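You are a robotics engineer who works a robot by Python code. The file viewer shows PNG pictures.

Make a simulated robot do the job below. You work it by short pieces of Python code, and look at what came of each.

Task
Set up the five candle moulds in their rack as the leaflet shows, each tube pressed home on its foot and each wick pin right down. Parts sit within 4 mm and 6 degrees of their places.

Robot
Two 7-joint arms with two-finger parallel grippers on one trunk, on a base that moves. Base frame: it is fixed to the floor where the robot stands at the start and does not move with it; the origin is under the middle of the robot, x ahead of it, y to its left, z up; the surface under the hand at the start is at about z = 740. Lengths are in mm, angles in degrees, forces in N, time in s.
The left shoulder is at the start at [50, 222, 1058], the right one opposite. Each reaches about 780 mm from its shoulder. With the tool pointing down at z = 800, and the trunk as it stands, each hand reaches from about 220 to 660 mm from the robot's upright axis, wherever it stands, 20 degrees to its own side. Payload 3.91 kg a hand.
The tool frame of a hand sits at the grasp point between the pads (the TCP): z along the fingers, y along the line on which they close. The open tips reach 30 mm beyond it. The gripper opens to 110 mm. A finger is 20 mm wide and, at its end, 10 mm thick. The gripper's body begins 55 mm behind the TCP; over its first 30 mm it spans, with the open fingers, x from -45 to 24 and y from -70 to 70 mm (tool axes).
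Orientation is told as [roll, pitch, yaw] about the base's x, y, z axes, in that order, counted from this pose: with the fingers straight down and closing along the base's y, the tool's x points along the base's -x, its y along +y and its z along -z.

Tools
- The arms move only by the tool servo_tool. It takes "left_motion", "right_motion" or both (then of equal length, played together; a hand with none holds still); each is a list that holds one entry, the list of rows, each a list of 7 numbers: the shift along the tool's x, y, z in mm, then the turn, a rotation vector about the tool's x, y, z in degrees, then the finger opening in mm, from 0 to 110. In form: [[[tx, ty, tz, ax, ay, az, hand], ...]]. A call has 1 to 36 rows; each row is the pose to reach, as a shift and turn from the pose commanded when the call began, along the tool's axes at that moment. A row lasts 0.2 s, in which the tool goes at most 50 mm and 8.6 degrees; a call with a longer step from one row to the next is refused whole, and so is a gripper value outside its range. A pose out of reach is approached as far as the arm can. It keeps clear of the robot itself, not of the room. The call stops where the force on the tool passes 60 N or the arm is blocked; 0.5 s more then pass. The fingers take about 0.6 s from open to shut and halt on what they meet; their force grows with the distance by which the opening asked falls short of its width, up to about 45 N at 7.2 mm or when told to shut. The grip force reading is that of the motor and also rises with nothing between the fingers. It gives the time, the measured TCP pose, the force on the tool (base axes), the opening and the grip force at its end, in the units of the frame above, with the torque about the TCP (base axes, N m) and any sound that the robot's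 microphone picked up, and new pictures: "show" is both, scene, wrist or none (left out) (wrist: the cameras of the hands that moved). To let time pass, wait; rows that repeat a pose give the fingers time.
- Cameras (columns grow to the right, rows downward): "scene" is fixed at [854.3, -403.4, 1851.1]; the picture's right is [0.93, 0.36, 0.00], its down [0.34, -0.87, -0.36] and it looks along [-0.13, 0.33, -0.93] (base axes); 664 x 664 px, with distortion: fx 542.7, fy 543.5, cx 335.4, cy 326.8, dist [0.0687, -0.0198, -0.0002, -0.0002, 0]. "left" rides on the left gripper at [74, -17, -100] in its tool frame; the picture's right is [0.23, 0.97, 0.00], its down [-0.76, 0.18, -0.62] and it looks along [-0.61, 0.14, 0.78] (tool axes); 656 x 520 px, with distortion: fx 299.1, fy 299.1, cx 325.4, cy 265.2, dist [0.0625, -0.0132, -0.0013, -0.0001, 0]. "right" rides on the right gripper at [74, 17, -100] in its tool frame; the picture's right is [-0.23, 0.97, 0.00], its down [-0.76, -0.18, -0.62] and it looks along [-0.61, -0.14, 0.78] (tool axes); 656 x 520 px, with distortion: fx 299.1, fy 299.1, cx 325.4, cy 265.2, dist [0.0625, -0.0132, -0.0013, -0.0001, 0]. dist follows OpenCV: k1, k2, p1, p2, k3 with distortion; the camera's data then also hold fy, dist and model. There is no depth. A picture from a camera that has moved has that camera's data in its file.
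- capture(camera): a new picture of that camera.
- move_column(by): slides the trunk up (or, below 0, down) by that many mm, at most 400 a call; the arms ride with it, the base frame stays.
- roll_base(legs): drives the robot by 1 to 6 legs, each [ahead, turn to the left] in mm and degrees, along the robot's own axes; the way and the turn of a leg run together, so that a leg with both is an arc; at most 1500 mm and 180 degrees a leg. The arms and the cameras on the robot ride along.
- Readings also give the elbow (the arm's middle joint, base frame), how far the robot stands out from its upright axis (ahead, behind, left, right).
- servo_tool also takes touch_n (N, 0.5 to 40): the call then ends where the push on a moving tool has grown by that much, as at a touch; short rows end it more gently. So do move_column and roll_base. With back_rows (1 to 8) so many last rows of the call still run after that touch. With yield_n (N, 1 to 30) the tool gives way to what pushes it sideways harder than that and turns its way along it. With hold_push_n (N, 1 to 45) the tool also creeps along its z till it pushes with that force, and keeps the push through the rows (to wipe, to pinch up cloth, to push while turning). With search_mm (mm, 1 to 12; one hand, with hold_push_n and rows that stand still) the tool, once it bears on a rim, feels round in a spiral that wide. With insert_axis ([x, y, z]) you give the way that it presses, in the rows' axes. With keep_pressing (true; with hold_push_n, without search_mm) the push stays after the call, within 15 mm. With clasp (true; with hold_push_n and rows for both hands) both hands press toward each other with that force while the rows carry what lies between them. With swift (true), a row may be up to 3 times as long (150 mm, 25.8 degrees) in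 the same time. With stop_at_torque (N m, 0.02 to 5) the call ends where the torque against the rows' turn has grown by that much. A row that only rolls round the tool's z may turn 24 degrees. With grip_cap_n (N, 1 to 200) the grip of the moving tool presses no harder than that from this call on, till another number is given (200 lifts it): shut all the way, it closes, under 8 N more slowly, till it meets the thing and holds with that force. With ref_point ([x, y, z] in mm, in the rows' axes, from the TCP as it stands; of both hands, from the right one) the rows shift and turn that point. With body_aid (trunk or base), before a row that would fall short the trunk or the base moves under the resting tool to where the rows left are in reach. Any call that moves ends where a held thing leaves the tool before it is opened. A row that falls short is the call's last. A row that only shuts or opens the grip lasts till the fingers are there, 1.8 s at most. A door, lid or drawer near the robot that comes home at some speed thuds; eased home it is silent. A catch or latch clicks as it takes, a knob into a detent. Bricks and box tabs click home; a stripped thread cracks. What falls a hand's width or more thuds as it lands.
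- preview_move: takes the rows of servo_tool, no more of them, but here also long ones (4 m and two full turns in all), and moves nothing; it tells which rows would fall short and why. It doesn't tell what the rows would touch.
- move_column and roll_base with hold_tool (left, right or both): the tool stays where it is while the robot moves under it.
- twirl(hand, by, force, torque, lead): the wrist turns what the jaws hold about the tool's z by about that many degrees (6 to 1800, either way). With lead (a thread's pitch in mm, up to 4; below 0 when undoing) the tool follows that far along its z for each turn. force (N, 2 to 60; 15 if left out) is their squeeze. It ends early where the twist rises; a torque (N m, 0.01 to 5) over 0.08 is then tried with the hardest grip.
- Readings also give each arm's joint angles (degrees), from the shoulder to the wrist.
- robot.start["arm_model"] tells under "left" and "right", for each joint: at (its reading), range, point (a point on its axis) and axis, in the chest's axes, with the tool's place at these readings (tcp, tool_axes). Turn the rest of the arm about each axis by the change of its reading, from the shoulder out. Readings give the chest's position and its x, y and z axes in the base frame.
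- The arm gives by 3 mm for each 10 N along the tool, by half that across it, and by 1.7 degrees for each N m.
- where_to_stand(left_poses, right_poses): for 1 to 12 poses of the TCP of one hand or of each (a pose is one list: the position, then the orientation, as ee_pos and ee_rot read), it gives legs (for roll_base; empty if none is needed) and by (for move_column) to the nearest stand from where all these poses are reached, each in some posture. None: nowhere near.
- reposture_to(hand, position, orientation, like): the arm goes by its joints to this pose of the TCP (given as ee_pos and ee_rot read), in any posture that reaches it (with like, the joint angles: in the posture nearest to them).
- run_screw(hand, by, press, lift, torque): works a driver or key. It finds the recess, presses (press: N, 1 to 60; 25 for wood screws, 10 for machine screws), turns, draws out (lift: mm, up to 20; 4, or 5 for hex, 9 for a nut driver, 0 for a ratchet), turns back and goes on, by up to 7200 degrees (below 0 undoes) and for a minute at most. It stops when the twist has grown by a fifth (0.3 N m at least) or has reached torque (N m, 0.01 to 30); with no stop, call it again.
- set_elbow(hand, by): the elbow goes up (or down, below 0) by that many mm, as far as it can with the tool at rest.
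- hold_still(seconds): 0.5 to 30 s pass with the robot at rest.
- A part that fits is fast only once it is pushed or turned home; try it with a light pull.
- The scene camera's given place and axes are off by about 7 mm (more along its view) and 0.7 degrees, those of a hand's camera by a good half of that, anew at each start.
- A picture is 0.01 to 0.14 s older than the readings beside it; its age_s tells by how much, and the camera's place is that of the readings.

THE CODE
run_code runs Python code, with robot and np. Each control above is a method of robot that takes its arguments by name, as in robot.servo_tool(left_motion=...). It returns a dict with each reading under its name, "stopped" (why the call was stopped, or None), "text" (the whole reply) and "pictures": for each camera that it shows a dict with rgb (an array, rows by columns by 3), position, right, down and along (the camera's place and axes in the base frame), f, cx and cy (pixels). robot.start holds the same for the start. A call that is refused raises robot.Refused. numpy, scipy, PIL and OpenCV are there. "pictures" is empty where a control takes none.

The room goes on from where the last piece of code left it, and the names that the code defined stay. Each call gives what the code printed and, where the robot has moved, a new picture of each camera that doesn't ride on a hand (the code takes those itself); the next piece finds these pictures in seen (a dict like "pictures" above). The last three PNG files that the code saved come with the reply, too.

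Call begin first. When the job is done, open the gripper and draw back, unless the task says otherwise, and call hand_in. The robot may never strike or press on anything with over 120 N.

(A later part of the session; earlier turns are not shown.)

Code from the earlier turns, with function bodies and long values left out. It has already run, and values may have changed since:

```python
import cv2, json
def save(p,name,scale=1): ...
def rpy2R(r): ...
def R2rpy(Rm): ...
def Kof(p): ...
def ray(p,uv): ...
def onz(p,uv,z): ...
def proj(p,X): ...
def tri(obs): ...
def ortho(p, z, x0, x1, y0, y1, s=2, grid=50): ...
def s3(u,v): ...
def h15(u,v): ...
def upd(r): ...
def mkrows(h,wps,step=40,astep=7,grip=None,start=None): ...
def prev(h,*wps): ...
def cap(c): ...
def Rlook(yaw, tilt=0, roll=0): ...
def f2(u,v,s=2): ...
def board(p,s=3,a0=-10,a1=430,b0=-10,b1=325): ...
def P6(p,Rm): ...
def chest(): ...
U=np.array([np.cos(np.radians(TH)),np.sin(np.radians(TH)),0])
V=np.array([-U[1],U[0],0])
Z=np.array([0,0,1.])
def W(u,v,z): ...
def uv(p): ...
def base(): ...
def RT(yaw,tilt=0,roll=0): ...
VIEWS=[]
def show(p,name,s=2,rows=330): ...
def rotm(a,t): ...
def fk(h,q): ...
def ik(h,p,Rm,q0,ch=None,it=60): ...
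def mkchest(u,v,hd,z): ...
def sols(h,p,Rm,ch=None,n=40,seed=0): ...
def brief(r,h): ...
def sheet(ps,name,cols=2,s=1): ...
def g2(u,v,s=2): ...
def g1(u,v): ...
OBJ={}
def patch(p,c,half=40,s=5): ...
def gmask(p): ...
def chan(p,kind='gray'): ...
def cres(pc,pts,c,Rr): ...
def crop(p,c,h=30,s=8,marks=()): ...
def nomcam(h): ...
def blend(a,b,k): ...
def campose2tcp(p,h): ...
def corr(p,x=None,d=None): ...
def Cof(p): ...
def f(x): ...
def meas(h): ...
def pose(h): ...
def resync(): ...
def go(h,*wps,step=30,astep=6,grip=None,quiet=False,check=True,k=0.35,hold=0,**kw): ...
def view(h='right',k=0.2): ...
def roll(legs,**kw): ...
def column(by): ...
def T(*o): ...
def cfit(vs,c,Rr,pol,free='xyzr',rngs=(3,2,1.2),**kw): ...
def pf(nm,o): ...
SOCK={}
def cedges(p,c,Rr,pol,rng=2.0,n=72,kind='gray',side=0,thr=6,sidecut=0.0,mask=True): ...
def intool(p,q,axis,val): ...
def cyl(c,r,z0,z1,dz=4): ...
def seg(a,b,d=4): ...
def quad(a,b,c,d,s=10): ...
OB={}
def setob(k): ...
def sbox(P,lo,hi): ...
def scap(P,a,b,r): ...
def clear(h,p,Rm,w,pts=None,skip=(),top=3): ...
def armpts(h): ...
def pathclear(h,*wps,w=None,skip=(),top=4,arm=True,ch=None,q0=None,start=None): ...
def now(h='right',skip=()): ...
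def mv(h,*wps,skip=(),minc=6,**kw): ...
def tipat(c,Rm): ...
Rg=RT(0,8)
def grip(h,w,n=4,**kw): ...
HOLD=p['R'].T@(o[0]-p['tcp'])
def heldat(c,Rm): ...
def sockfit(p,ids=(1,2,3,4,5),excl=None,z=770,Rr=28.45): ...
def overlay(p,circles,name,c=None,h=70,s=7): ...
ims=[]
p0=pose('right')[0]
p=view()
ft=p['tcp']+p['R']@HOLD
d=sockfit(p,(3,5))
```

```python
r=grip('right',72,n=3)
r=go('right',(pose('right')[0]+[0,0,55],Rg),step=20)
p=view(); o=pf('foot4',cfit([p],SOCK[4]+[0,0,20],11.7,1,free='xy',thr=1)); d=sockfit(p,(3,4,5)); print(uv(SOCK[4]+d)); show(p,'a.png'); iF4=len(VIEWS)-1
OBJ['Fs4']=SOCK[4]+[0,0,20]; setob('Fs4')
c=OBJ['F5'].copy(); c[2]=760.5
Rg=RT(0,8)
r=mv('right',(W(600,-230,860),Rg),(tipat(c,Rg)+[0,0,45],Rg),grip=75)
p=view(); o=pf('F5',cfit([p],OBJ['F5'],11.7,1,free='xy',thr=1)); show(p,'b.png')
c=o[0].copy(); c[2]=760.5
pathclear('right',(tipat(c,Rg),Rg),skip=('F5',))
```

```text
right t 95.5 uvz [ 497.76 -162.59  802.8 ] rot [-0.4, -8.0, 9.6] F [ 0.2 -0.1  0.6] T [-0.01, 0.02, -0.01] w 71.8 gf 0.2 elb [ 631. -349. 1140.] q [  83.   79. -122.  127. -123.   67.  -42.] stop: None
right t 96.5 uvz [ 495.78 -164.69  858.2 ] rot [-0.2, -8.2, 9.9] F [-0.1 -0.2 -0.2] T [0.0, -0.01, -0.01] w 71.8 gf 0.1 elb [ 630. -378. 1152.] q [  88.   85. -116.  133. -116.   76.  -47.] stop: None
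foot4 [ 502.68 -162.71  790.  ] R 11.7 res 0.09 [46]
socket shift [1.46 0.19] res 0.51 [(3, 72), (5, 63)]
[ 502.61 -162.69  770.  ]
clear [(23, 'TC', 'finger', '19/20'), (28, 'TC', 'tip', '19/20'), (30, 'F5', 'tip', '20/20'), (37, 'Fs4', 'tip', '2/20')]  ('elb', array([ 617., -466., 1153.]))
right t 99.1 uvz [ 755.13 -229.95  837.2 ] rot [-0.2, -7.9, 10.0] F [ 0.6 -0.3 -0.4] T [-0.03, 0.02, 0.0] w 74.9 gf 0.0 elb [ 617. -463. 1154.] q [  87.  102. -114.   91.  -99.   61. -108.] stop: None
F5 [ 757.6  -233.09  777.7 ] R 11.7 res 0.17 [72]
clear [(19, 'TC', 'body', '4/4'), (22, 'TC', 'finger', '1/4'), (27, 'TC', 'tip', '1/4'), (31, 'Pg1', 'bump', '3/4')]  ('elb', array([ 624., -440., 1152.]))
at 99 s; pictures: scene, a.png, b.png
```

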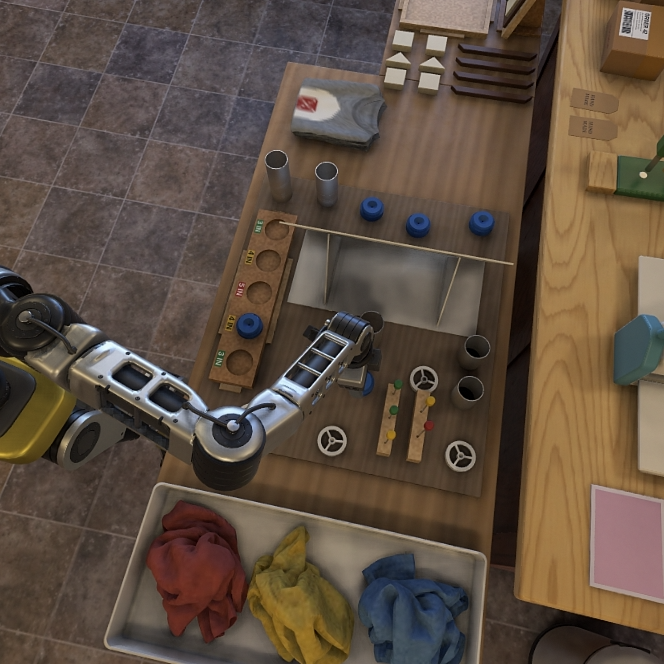

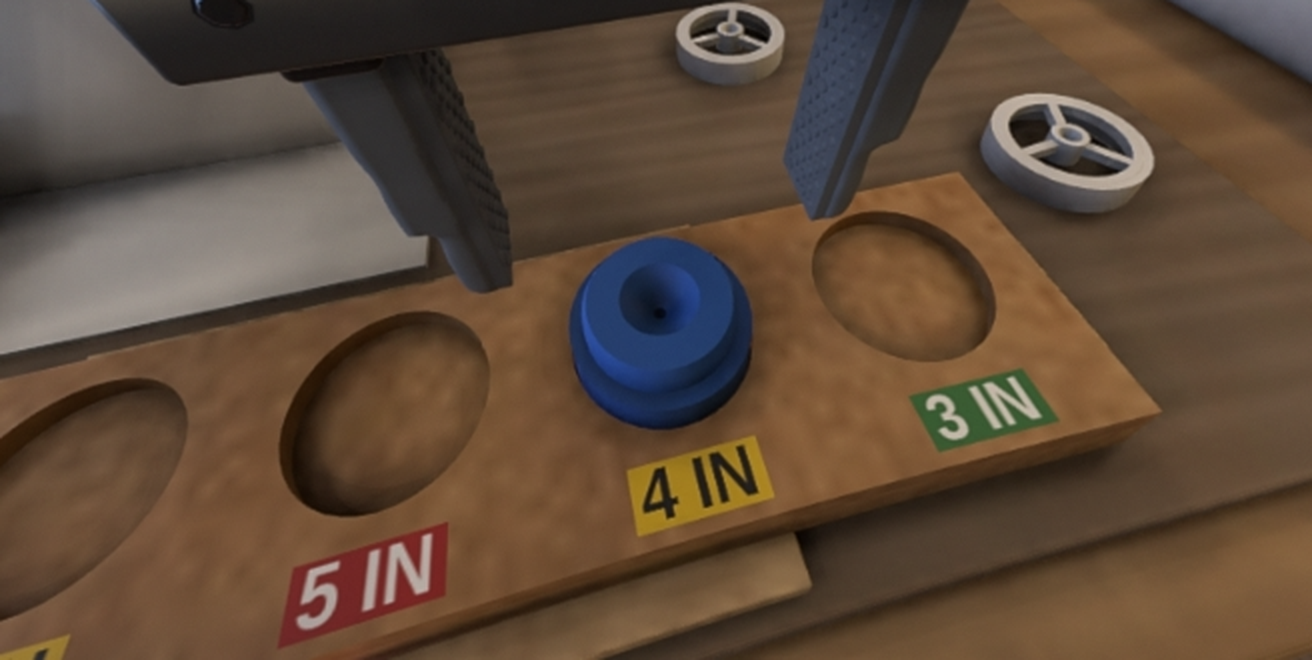

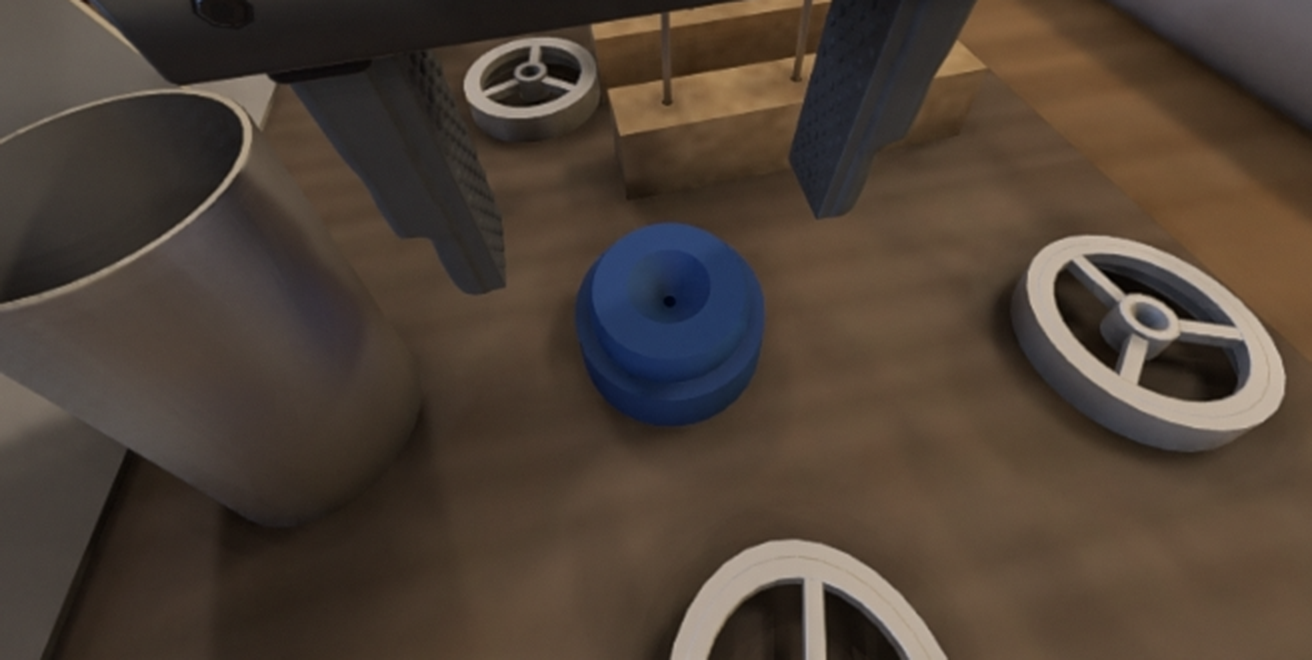

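```python
def pick_foot(k,Rg,tipz=760.5):
    global HOLD
    c=OBJ[k].copy(); c[2]=tipz
    mv('right',(tipat(c,Rg)+[0,0,12],Rg),skip=(k,),step=12,touch_n=8,quiet=True)
    p=view(); o=pf(k,cfit([p],OBJ[k],11.7,1,free='xy',thr=1)); OBJ[k]=o[0]; c=o[0].copy(); c[2]=tipz
    r=go('right',(tipat(c,Rg),Rg),step=6,touch_n=8); assert not r['stopped']
    r=grip('right',0,grip_cap_n=25); assert 52<r['right_width']<57
    pg=pose('right'); go('right',(pg[0]+[0,0,45],Rg),step=15,quiet=True)
    p=view(); ctop=OBJ[k]+(p['tcp']-pg[0]); ft=pf('in hand',cfit([p],ctop,11.7,1,free='xy',thr=1))[0]
    b=cfit([p],ft-[0,0,29.7],27.5,-1,free='xy',kind='blue',thr=3,side=-1,sidecut=0.3); print('   bottom-top',uv(b[0]-ft))
    HOLD=p['R'].T@(ft-p['tcp']); print('HOLD',HOLD); OB.pop(k); return p
def over_socket(i,Rg,ids,bias=-0.7):
    mv('right',(heldat(SOCK[i]+[0,0,30+12],Rg),Rg),step=15,quiet=True,skip=('rack',))
    for it in range(3):
        p=view(); d=sockfit(p,ids); ft=p['tcp']+p['R']@HOLD; e=SOCK[i]+d+bias*U-ft; e[2]=0; print('err',uv(e),'z',round(ft[2],1))
        if it>0 and np.linalg.norm(e)<0.5: break
        go('right',(heldat(SOCK[i]+d+bias*U+[0,0,30+4],Rg),Rg),step=5,quiet=True)
    return p
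OBJ['F5']=o[0]
p=pick_foot('F5',Rg); show(p,'a.png')
r=mv('right',(heldat(SOCK[5]+[0,0,30+35],Rg),Rg))
p=over_socket(5,Rg,(5,3)); show(p,'b.png')
```

```text
clear [(21, 'TC', 'body', '3/3'), (23, 'TC', 'finger', '1/3'), (28, 'TC', 'tip', '1/3'), (31, 'Pg1', 'bump', '3/3')]  ('elb', array([ 622., -447., 1153.]))
F5 [ 757.43 -232.24  777.7 ] R 11.7 res 0.2 [63]
right t 101.9 uvz [ 752.43 -230.31  789.5 ] rot [0.3, -8.0, 9.4] F [ 0.1 -0.2 -0.3] T [0.0, 0.01, -0.01] w 74.9 gf 0.0 elb [ 624. -441. 1155.] q [  83.   97. -120.   87.  -97.   50. -105.] stop: None
right t 103.9 uvz [ 752.4 -230.5  789.4] rot [0.2, -8.1, 9.4] F [-0.6  0.  -0.2] T [-0.01, -0.02, -0.01] w 54.4 gf 21.9 elb [ 624. -441. 1155.] q [  83.   97. -120.   87.  -97.   50. -105.] stop: None
in hand [ 757.79 -231.43  822.84] R 11.7 res 0.22 [59]
   bottom-top [  2.09  -0.48 -29.7 ]
HOLD [-3.22  0.38 12.69]
clear [(33, 'Fs4', 'tip', '17/18'), (34, 'TC', 'finger', '1/18'), (39, 'TC', 'tip', '1/18'), (44, 'rack', 'tip', '15/18')]  ('elb', array([ 617., -463., 1155.]))
right t 107.3 uvz [ 496.54 -244.13  845.7 ] rot [-0.4, -7.9, 9.6] F [ 0.3 -0.6  0.1] T [-0.01, -0.04, -0.03] w 54.4 gf 21.9 elb [ 616. -457. 1154.] q [  77.  101. -114.  144. -126.   72.  -50.] stop: None
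clear [(21, 'Fs4', 'tip', '2/2'), (36, 'Fs4', 'finger', '2/2'), (63, 'W1', 'tip', '2/2'), (80, 'W1', 'finger', '2/2')]  ('elb', array([ 622., -447., 1153.]))
socket shift [ 1.3  -0.24] res 0.18 [(5, 28), (3, 28)]
err [0.51 0.59 0.  ] z 812.2
socket shift [0.78 0.09] res 0.2 [(5, 26), (3, 21)]
err [-0.51  0.17  0.  ] z 804.1
socket shift [0.86 0.14] res 0.21 [(5, 25), (3, 24)]
err [-0.08  0.04  0.  ] z 804.2
at 109 s; pictures: scene, a.png, b.png
```

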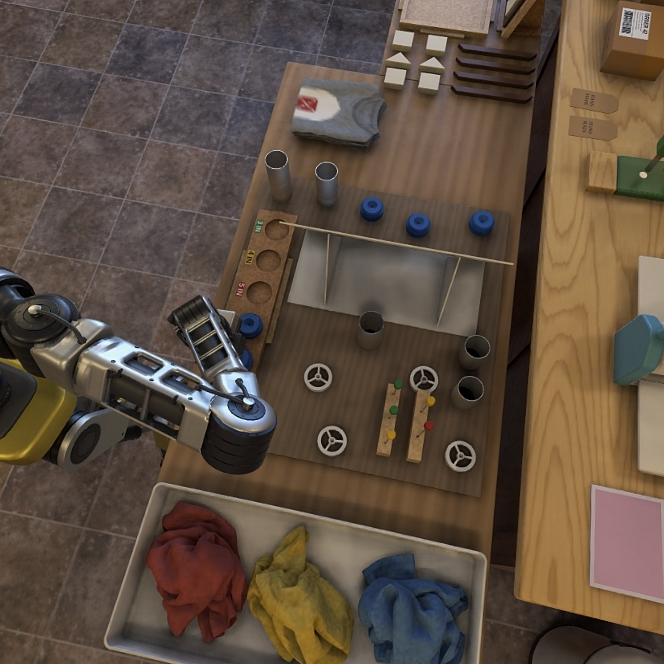

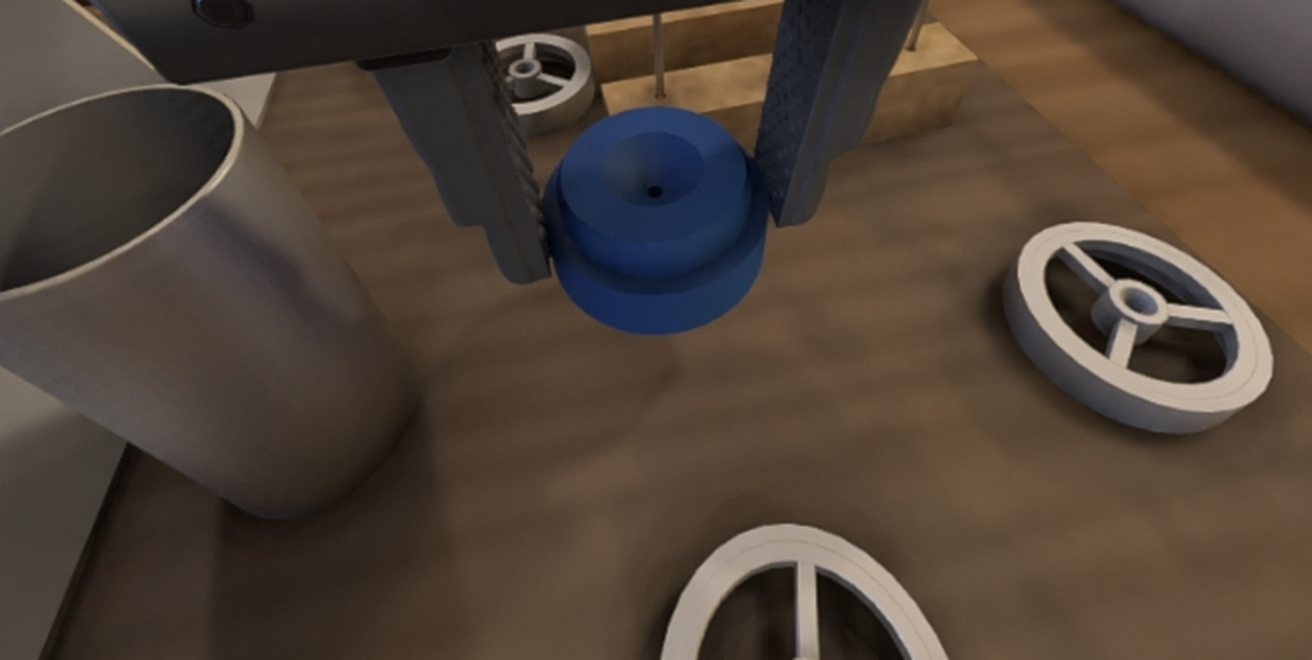

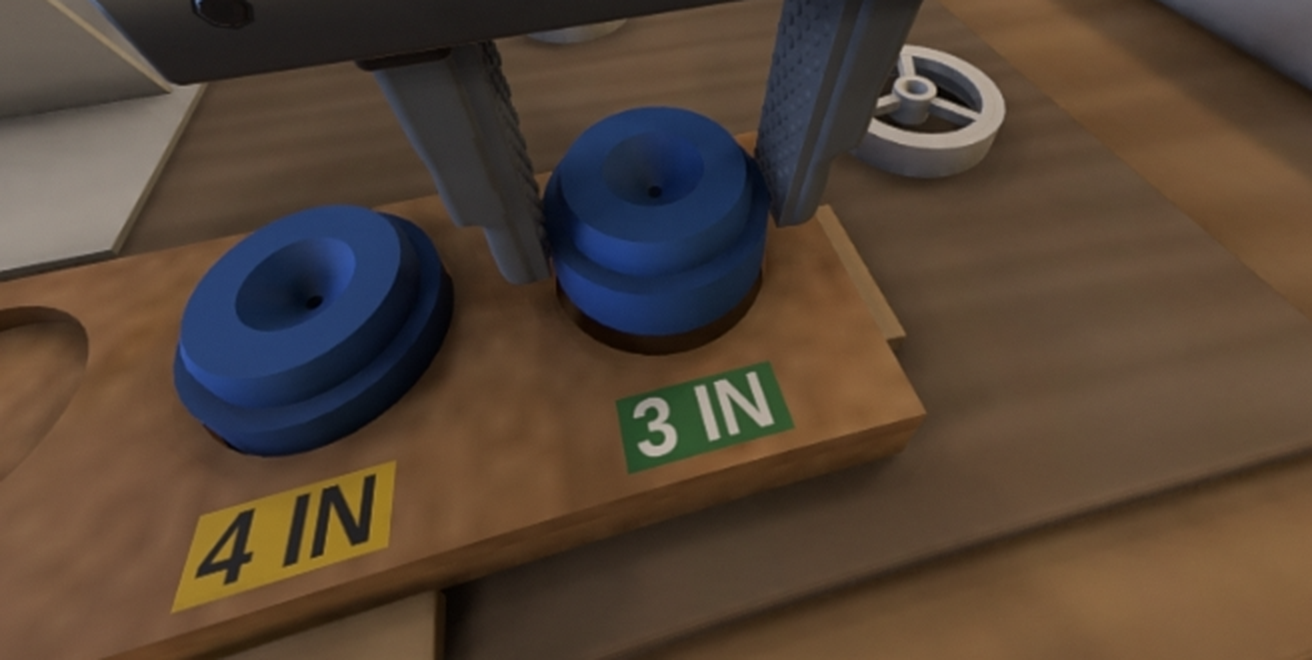

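```python
def drop_foot(i,Rg):
    p0=pose('right')[0]; z0=(p0+Rg@HOLD)[2]
    r=go('right',(p0+[0,0,787-z0],Rg),step=2,touch_n=6)
    zt=(pose('right')[0]+pose('right')[1]@HOLD)[2]; print('foot top z',round(zt,1))
    if zt>793.5: print('NOT IN'); return view()
    grip('right',72,n=3); go('right',(pose('right')[0]+[0,0,55],Rg),step=20,quiet=True)
    OBJ['Fs%d'%i]=SOCK[i]+[0,0,20]; setob('Fs%d'%i)
    p=view(); pf('foot',cfit([p],SOCK[i]+[0,0,20],11.7,1,free='xy',thr=1)); print('socket',uv(SOCK[i])); return p
p=drop_foot(5,Rg); show(p,'a.png')
```

```text
right t 111.5 uvz [ 495.9  -245.54  804.7 ] rot [-0.3, -8.0, 9.7] F [-0.2 -1.1  0.5] T [0.01, 0.01, 0.01] w 54.4 gf 21.6 elb [ 623. -431. 1149.] q [  72.   95. -119.  139. -134.   66.  -44.] stop: stopped in row 9 (right hand): the force on the tool changed by as much as was asked; the commanded pose now lies on the row's line, as far along as the tool got
foot top z 792.6
right t 112.5 uvz [ 495.9  -245.54  804.7 ] rot [-0.3, -8.0, 9.7] F [-1.1 -0.4 -0.8] T [-0.01, -0.03, 0.03] w 72.6 gf 0.0 elb [ 623. -431. 1149.] q [  72.   95. -119.  139. -134.   66.  -44.] stop: None
Traceback (most recent call last):
  File "code40", line 10, in <module>
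    p=drop_foot(5,Rg); show(p,'a.png')
  File "code40", line 7, in drop_foot
    grip('right',72,n=3); go('right',(pose('right')[0]+[0,0,55],Rg),step=20,quiet=True)
                          ~~^^^^^^^^^^^^^^^^^^^^^^^^^^^^^^^^^^^^^^^^^^^^^^^^^^^^^^^^^^^
  File "code25", line 14, in go
    if 'every row is in reach' not in t: raise RuntimeError(t)
                                         ^^^^^^^^^^^^^^^^^^^^^
RuntimeError: right hand would fall short: row 3 (row 3: joint 4 at its end (1 is at the shoulder); short by 15.0 mm and 0.0 degrees; the last pose is in reach with the trunk moved by 50.0 mm; with body_aid the robot looks for a place from which the rows are in reach)
at 113 s; pictures: scene
```

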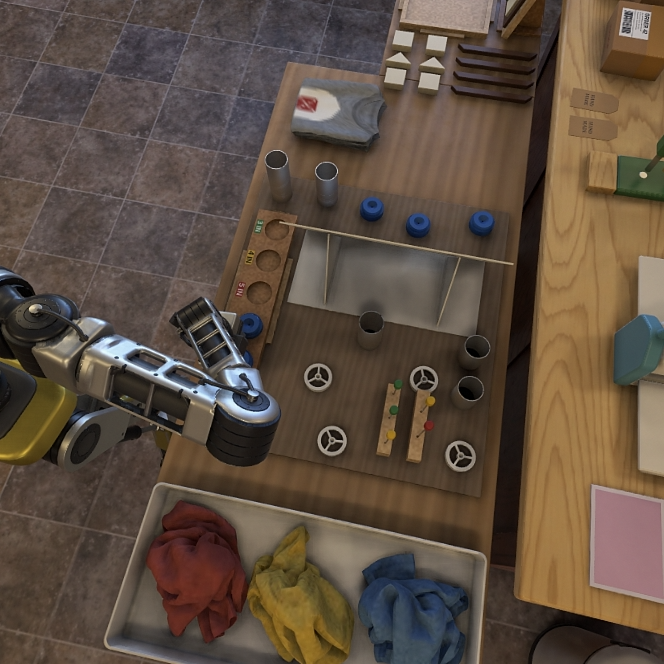

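```python
r=go('right',(pose('right')[0]+[0,0,15],Rg),step=10)
r=column(65); brief(r,'right')
OBJ['Fs5']=SOCK[5]+[0,0,20]; setob('Fs5')
p=view(); show(p,'a.png')
d=sockfit(p,(3,2))
for i in (4,5): pf('foot',cfit([p],SOCK[i]+d+[0,0,20],11.7,1,free='xy',thr=1)); print('socket',uv(SOCK[i]+d))
```

```text
right t 113.2 uvz [ 495.96 -244.54  819.6 ] rot [0.3, -8.0, 9.6] F [ 0.2 -0.3  0.7] T [0.01, 0.02, 0.04] w 72.6 gf 0.0 elb [ 622. -444. 1152.] q [  73.   98. -117.  141. -132.   67.  -46.] stop: None
chest [ 106.75 -375.05 1217.7 ] [-461.0, 21.0] None
right t 114.5 uvz [ 495.7  -245.51  883.  ] rot [0.2, -8.0, 9.7] F [ 0.1 -0.  -0.5] T [0.03, -0.03, -0.02] w 72.6 gf 0.0 elb [ 624. -443. 1216.] q [  73.   98. -117.  141. -132.   67.  -46.] stop: None
socket shift [ 0.06 -0.37] res 0.12 [(3, 63)]
foot [ 501.41 -163.34  790.  ] R 11.7 res 0.14 [59]
socket [ 501.2  -163.25  770.  ]
foot [ 502.23 -245.15  790.  ] R 11.7 res 0.12 [55]
socket [ 501.74 -244.96  770.  ]
at 115 s; pictures: scene, a.png
```

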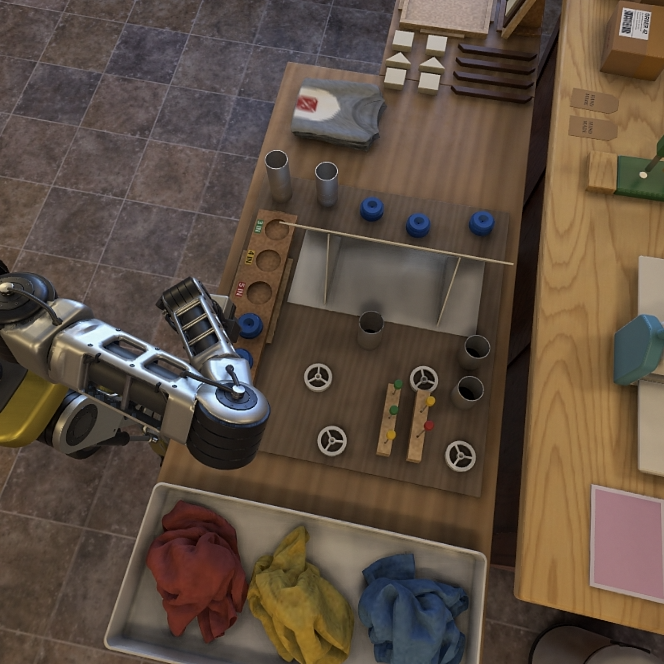

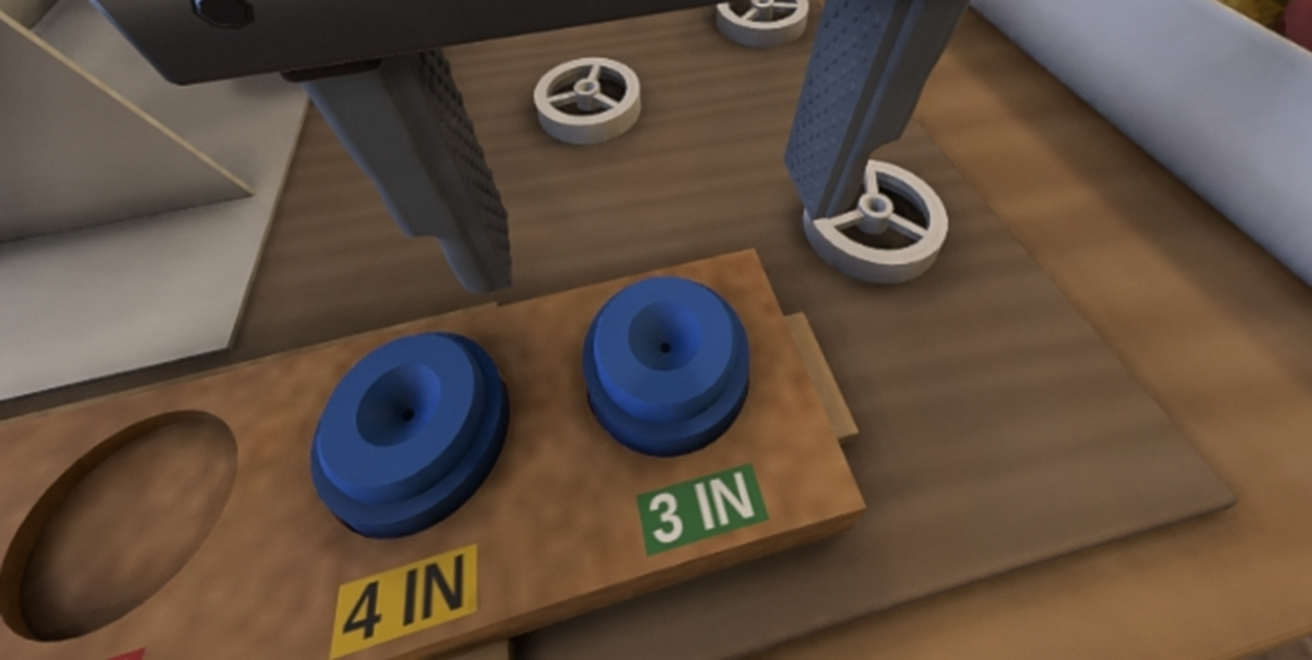

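```python
r=mv('right',(W(480,-180,930),RT(10,8)),(W(420,-90,980),RT(30,8)))
now()
r=roll([[0,11.4]])
r=roll([[250,0]])
brief(r,'right'); now()
```

```text
clear [(70, 'Fs4', 'tip', '1/14'), (70, 'Fs5', 'tip', '1/14'), (90, 'rack', 'tip', '1/14'), (98, 'Fs4', 'finger', '1/14')]  ('elb', array([ 620., -281., 1211.]))
right t 116.4 uvz [421.35 -89.62 981.6 ] rot [-0.1, -7.9, 39.4] F [ 0.5 -0.4  0.4] T [-0.01, 0.03, 0.02] w 72.6 gf 0.1 elb [ 622. -280. 1216.] q [  89.   67. -101.  132. -105.   85.  -64.] stop: None
now [(108, 'board', 'bump'), (125, 'board', 'body'), (134, 'board', 'finger'), (139, 'board', 'tip')]
base u,v,head [ 109.7 -375.9   91. ] chest [ 107.78 -376.14 1220.5 ] None [390.0, 293.0, 554.0, 550.0]
   > stops so far: 1
base u,v,head [ 104.8 -129.5   91. ] chest [ 103.33 -127.82 1219.8 ] None [390.0, 293.0, 554.0, 550.0]
   > stops so far: 1
right t 119.8 uvz [352.21 213.35 981.4 ] rot [0.0, -7.9, 51.1] F [ 1.  -0.4  0.2] T [0.0, -0.02, -0.02] w 72.6 gf 0.0 elb [ 588.   66. 1214.] q [  89.   67. -101.  132. -105.   85.  -64.] stop: None
now [(102, 'TA', 'tip'), (123, 'TA', 'finger'), (153, 'board', 'elbow'), (160, 'board', 'upper')]
at 120 s; pictures: scene
```

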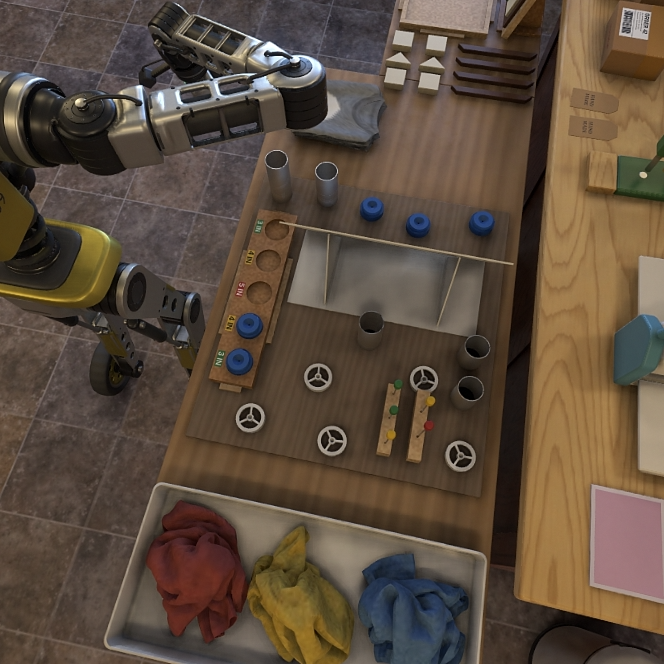

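```python
r=mv('right',(W(470,220,980),RT(10,5))); pa=view()
r=mv('right',(W(640,230,960),RT(-20,8))); pb=view()
r=mv('right',(W(760,200,930),RT(0,15))); pc_=view()
sheet([pa,pb,pc_],'a.png')
for k in ('TA','TB'): 
    try: pf(k,cfit([pa,pb],OBJ[k],24.4,2,free='xy',rngs=(6,3,2)))
    except Exception as e: print(k,e)
for k in ('F1','F2','F3'): pf(k,cfit([pa,pb,pc_],OBJ[k],11.7,1,free='xy',thr=1,rngs=(5,3,1.5)))
Rg=RT(0,8)
pathclear('right',(tipat(W(704,187,760),Rg),Rg),(W(690,187,950),Rg),(W(500,82,950),Rg),(W(497,82,803),Rg),skip=('F1','rack'),w=72,top=6)
pathclear('right',(tipat(W(817,165,760),Rg),Rg),(W(690,187,950),Rg),(W(500,82,950),Rg),(W(497,0,900),Rg),(W(497,0,803),Rg),skip=('F2','rack'),w=72,top=6)
pathclear('right',(W(690,187,950),Rg),(W(480,82,950),Rg),(W(480,-81,900),Rg),(W(497,-81,803),Rg),skip=('F2','rack'),w=72,top=6)
```

```text
clear [(74, 'TA', 'tip', '8/8'), (102, 'TA', 'finger', '8/8'), (128, 'board', 'elbow', '8/8'), (129, 'TB', 'tip', '8/8')]  ('elb', array([ 617.,  -16., 1216.]))
right t 121.4 uvz [469.79 220.74 979.8 ] rot [0.0, -4.8, 19.5] F [-1.6 -0.3  0. ] T [0.03, 0.0, 0.0] w 72.6 gf 0.0 elb [ 615.  -16. 1216.] q [  88.   84.  -98.  121. -100.   84.  -61.] stop: None
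clear [(69, 'TA', 'tip', '4/12'), (80, 'TB', 'tip', '12/12'), (95, 'TA', 'finger', '5/12'), (107, 'TB', 'finger', '12/12')]  ('elb', array([ 621.,  -42., 1215.]))
right t 123.1 uvz [640.74 230.67 961.  ] rot [0.0, -7.9, -10.1] F [-0.3 -0.8  0.6] T [-0.03, -0.01, -0.03] w 72.6 gf 0.1 elb [ 618.  -39. 1214.] q [ 83.  89. -96.  92. -98.  80. -64.] stop: None
clear [(79, 'TB', 'tip', '1/9'), (104, 'TB', 'finger', '2/9'), (110, 'board', 'tip', '9/9'), (119, 'board', 'finger', '9/9')]  ('elb', array([ 622.,  -56., 1214.]))
right t 124.7 uvz [761.03 200.09 929.7 ] rot [0.0, -15.0, 9.6] F [-0.9 -0.7 -0.1] T [0.01, 0.01, 0.0] w 72.6 gf 0.0 elb [ 623.  -56. 1212.] q [  76.   91.  -97.   76. -100.   66.  -99.] stop: None
TA [481.13 195.34 875.  ] R 24.4 res 0.21 [72]
TB [591.81 205.8  849.3 ] R 24.4 res 0.41 [58, 72]
F1 [701.73 190.53 777.7 ] R 11.7 res 0.32 [59, 63]
F2 [816.14 168.36 777.7 ] R 11.7 res 0.5 [56, 72]
F3 [957.77 202.19 777.7 ] R 11.7 res 0.13 [72]
clear [(12, 'TB', 'cam', '11/47'), (28, 'TA', 'body', '46/47'), (28, 'board', 'bump', '47/47'), (28, 'board', 'tip', '11/47'), (34, 'TA', 'finger', '43/47'), (37, 'board', 'finger', '11/47')]  ('elb', array([ 621.,  -50., 1199.]))
clear [(9, 'board', 'tip', '11/54'), (15, 'board', 'fore', '54/54'), (18, 'board', 'finger', '11/54'), (25, 'board', 'bump', '50/54'), (35, 'board', 'wrist', '54/54'), (41, 'board', 'body', '11/54')] IKFAIL ('elb', array([ 620., -112., 1211.]))
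clear [(8, 'Fs4', 'tip', '40/40'), (13, 'Fs4', 'finger', '40/40'), (26, 'board', 'fore', '40/40'), (42, 'board', 'bump', '29/40'), (42, 'board', 'wrist', '39/40'), (45, 'board', 'tip', '17/40')] IKFAIL ('elb', array([ 500., -312., 1186.]))
at 125 s; pictures: scene, a.png
```

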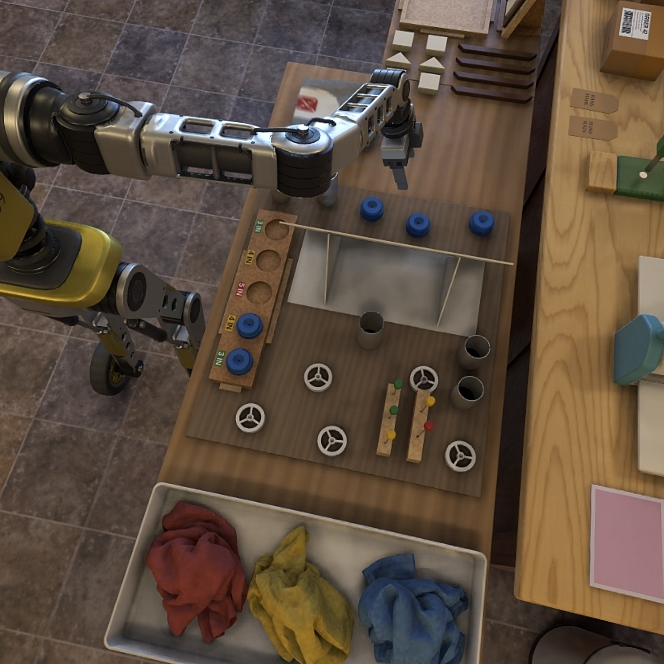

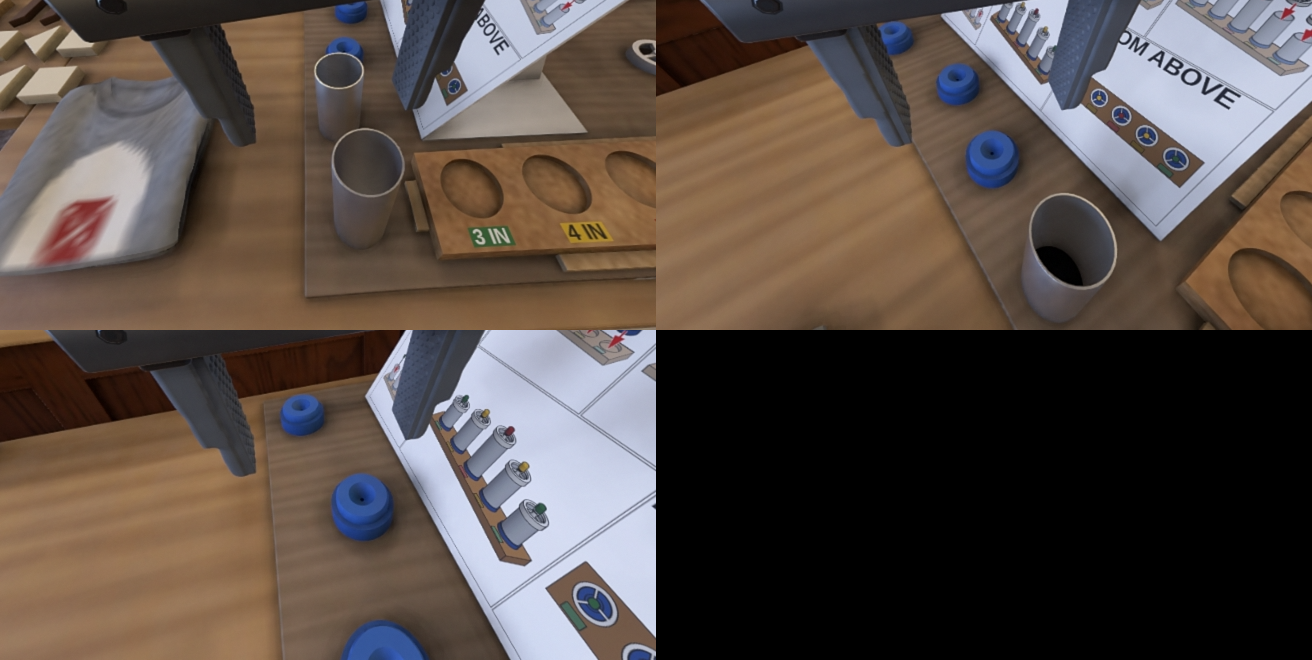

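```python
OBJ.update(TA=W(481.1,195.3,875),TB=W(591.8,205.8,849.3),F1=W(701.7,190.5,777.7),F2=W(816.1,168.4,777.7),F3=W(957.8,202.2,777.7))
for k in ('TA','TB','F1','F2','F3'): setob(k)
n=len(VIEWS); ia,ib,ic=n-3,n-2,n-1
print('board bottom near',T((ia,g1(421,139)),(ib,g1(1160,239))),'far',uv(onz(corr(pc_),g1(366,398),752)))
print('base plate near right',uv(onz(corr(pa),g1(586,132),751)))
Rg=RT(-30,12)
c=OBJ['F1'].copy(); c[2]=761
r=mv('right',(tipat(c,Rg)+[0,0,60],Rg),grip=72)
pathclear('right',(tipat(c,Rg),Rg),skip=('F1',))
p=view(); show(p,'a.png')
```

```text
board bottom near (array([563.08, 110.4 , 750.12]), np.float64(1.4)) far [977.25 110.33 752.  ]
base plate near right [560.82 -77.23 751.  ]
clear [(43, 'F1', 'tip', '7/7'), (57, 'TB', 'finger', '7/7'), (60, 'TB', 'body', '7/7'), (62, 'TB', 'tip', '7/7')]  ('elb', array([ 618.,  -22., 1197.]))
right t 126.5 uvz [695.66 194.41 850.3 ] rot [0.0, -12.3, -20.4] F [-0.4  0.1 -0.6] T [0.04, -0.03, -0.01] w 72.6 gf 0.1 elb [ 618.  -21. 1193.] q [  67.   84. -102.   78.  -97.   62.  -59.] stop: None
clear [(21, 'TB', 'cam', '4/4'), (31, 'TB', 'body', '4/4'), (34, 'board', 'tip', '4/4'), (43, 'TB', 'wrist', '4/4')]  ('elb', array([ 608.,    7., 1171.]))
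at 127 s; pictures: scene, a.png
```

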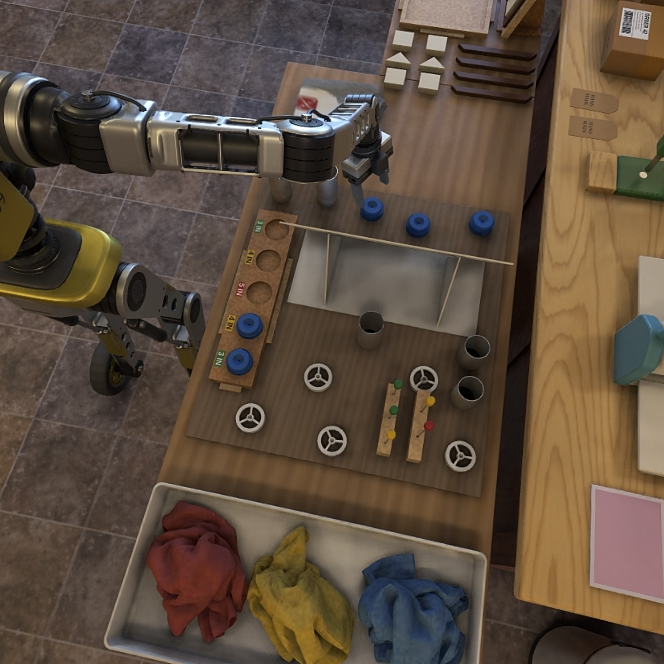

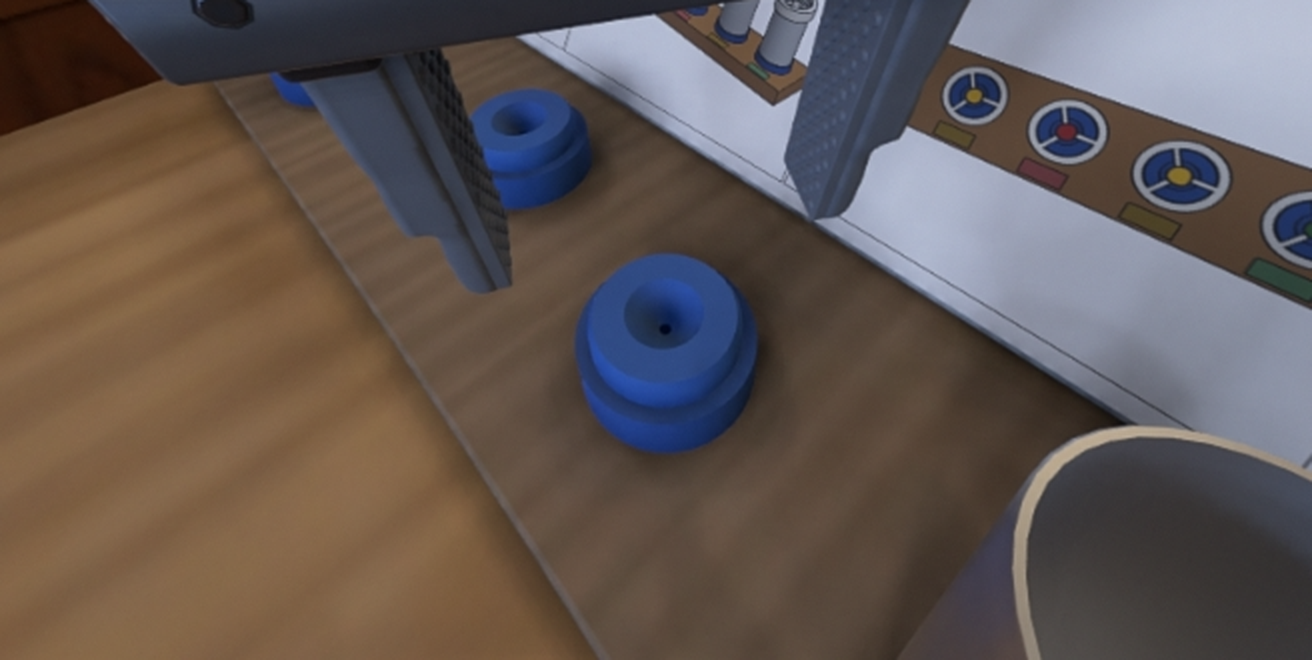

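```python
HELD=[]   # (top point in tool, axis in tool, length, radius)
_clear=clear
def clear(h,p,Rm,w,pts=None,skip=(),top=3):
    out=_clear(h,p,Rm,w,pts,skip,top=0)
    if h=='right':
        for a,ax,ln,rad in HELD:
            for k,P in OB.items():
                if k in skip: continue
                Q=(P-p)@Rm-a; t=Q@ax; rr=np.linalg.norm(Q-t[:,None]*ax,axis=1)
                d=sbox(np.c_[t,rr],[0,-rad],[ln,rad]); out.append((float(d.min()),k,'held'))
    out.sort(); return out[:top] if top else out
def sethold(ln,rad): HELD[:]=[(HOLD.copy(),pose('right')[1].T@-Z,ln,rad)]
OBJ['F1']=pf('F1',cfit([p],OBJ['F1'],11.7,1,free='xy',thr=1))[0]
p=pick_foot('F1',Rg,761); sethold(30,27.6)
Rp=RT(0,12)
r=mv('right',(W(690,200,960),Rg),(W(580,140,960),RT(-10,12)),(heldat(SOCK[1]+[0,0,160],Rp),Rp))
r=mv('right',(heldat(SOCK[1]+[0,0,65],Rp),Rp),step=20); now()
p=over_socket(1,Rp,(1,2,3)); show(p,'b.png'); now(skip=('rack',))
```

```text
F1 [703.57 189.89 777.7 ] R 11.7 res 0.12 [51]
clear [(30, 'TB', 'cam', '4/4'), (36, 'TB', 'body', '4/4'), (39, 'board', 'tip', '4/4'), (49, 'TB', 'finger', '4/4')]  ('elb', array([ 610.,    1., 1177.]))
F1 [703.31 189.88 777.7 ] R 11.7 res 0.16 [52]
right t 130.0 uvz [697.81 193.33 789.7 ] rot [0.1, -12.3, -20.4] F [ 0.2 -0.2 -0.5] T [-0.02, 0.01, -0.03] w 72.6 gf 0.0 elb [ 606.    7. 1169.] q [  60.   76. -104.   68.  -94.   52.  -60.] stop: None
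right t 131.7 uvz [697.83 193.43 789.7 ] rot [0.1, -12.3, -20.4] F [0.8 0.7 0.6] T [0.0, 0.0, -0.02] w 54.2 gf 21.2 elb [ 606.    7. 1169.] q [  60.   76. -104.   68.  -94.   52.  -60.] stop: None
in hand [703.15 190.36 822.65] R 11.7 res 0.2 [58]
   bottom-top [  1.66  -1.21 -29.7 ]
HOLD [-3.59  0.08 13.33]
clear [(50, 'board', 'held', '24/26'), (50, 'board', 'tip', '24/26'), (56, 'TB', 'held', '4/26'), (57, 'TB', 'finger', '1/26')]  ('elb', array([ 617., -129., 1239.]))
right t 136.0 uvz [493.29  80.87 943.1 ] rot [0.0, -11.6, 9.4] F [ 0.4  0.  -1.4] T [-0.01, 0.0, 0.02] w 54.2 gf 21.7 elb [ 616. -136. 1236.] q [  73.  107. -101.  143. -119.   78.  -46.] stop: None
clear [(33, 'board', 'held', '7/7'), (35, 'rack', 'held', '7/7'), (40, 'TA', 'body', '7/7'), (46, 'TA', 'finger', '7/7')]  ('elb', array([ 623.,  -70., 1211.]))
right t 137.4 uvz [493.52  81.03 847.8 ] rot [0.1, -11.9, 9.6] F [-0.7  0.2 -1.2] T [0.07, 0.02, -0.03] w 54.2 gf 21.8 elb [ 623.  -69. 1210.] q [  62.   93. -112.  132. -135.   64.  -34.] stop: None
now [(33, 'board', 'held'), (35, 'rack', 'held'), (40, 'TA', 'body'), (46, 'rack', 'tip')]
clear [(31, 'TA', 'body', '2/2'), (33, 'board', 'held', '1/2'), (42, 'board', 'bump', '2/2'), (46, 'TA', 'finger', '2/2')]  ('elb', array([ 622.,  -53., 1201.]))
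socket shift [0.63 0.37] res 0.26 [(1, 30), (2, 56), (3, 60)]
err [0.12 0.28 0.  ] z 811.9
socket shift [0.55 1.43] res 0.46 [(1, 25), (2, 53), (3, 53)]
err [-0.37  0.96  0.  ] z 804.5
socket shift [1.15 0.93] res 0.21 [(1, 23), (2, 54), (3, 54)]
err [ 0.31 -0.85  0.  ] z 803.9
now [(30, 'TA', 'body'), (33, 'board', 'held'), (40, 'board', 'bump'), (45, 'TA', 'finger')]
at 140 s; pictures: scene, b.png
```

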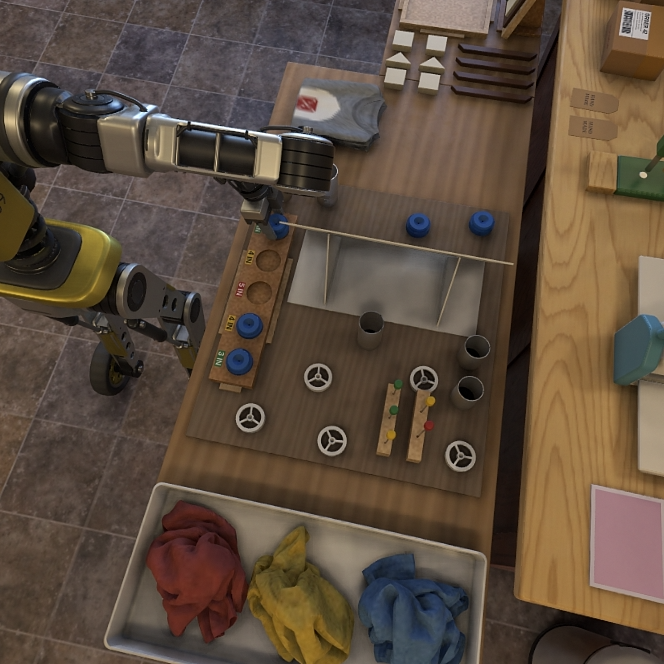

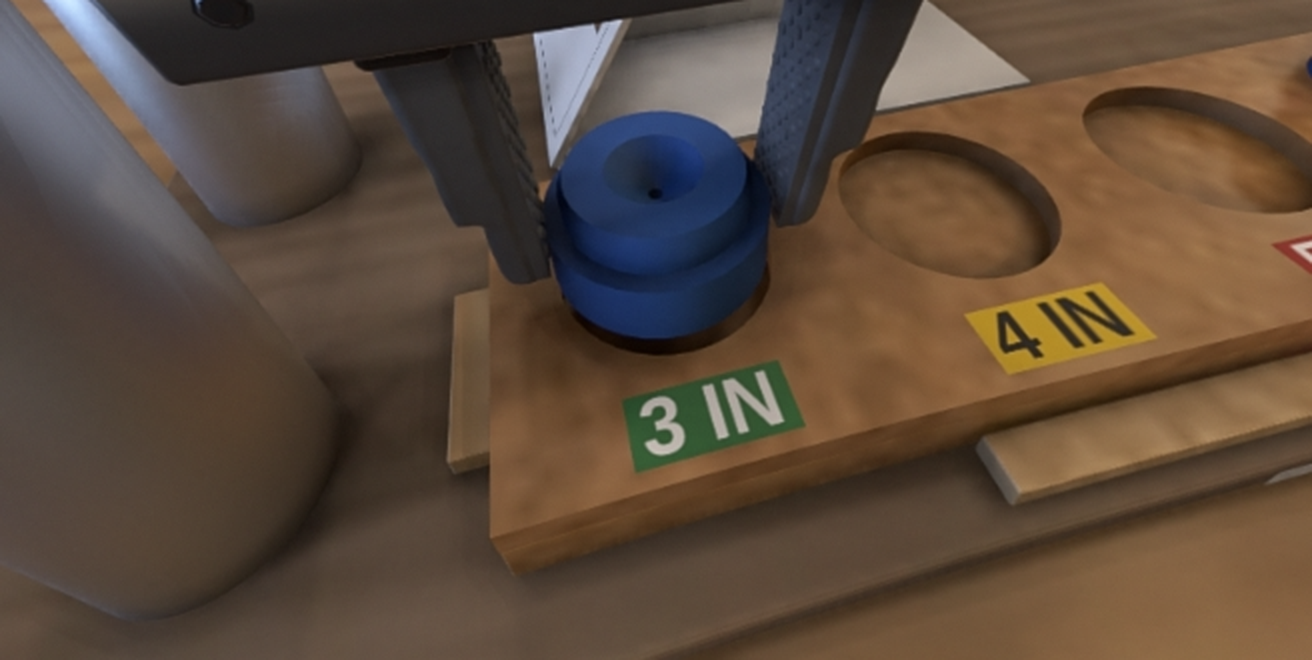

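```python
def over_socket(i,Rg,ids,bias=-0.5,first=True):
    if first: mv('right',(heldat(SOCK[i]+[0,0,30+12],Rg),Rg),step=15,quiet=True,skip=('rack',))
    for it in range(4):
        p=view(); d=sockfit(p,ids); ft=p['tcp']+p['R']@HOLD; e=SOCK[i]+d+bias*U-ft; e[2]=0; print('err',uv(e),'z',round(ft[2],1))
        if (ft[2]<806 and np.linalg.norm(e)<0.6) or it==3: break
        go('right',(heldat(SOCK[i]+d+bias*U-0.25*e+[0,0,30+4],Rg),Rg),step=5,quiet=True)
    return p
p=over_socket(1,Rp,(1,),first=False)
p=drop_foot(1,Rp); show(p,'a.png')
```

```text
socket shift [1.84 0.48] res 0.02 [(1, 22)]
err [ 0.92 -0.96  0.  ] z 803.9
socket shift [1.43 0.24] res 0.01 [(1, 23)]
err [ 0.49 -0.2   0.  ] z 803.7
right t 142.4 uvz [493.09  83.23 804.3 ] rot [-0.2, -12.4, 9.3] F [-0.1 -0.5  0.5] T [0.01, 0.0, -0.04] w 54.2 gf 21.6 elb [ 620.  -40. 1191.] q [  58.   86. -115.  125. -140.   59.  -28.] stop: stopped in row 9 (right hand): the force on the tool changed by as much as was asked; the commanded pose now lies on the row's line, as far along as the tool got
foot top z 792.1
right t 143.3 uvz [492.51  81.61 803.9 ] rot [-0.2, -12.4, 9.3] F [-0.1 -0.6  0.5] T [0.01, -0.03, 0.0] w 72.2 gf 0.0 elb [ 621.  -41. 1191.] q [  58.   86. -115.  125. -141.   59.  -28.] stop: None
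foot [499.95  83.25 790.  ] R 11.7 res 0.16 [70]
socket [498.9  81.8 770. ]
at 144 s; pictures: scene, a.png
```

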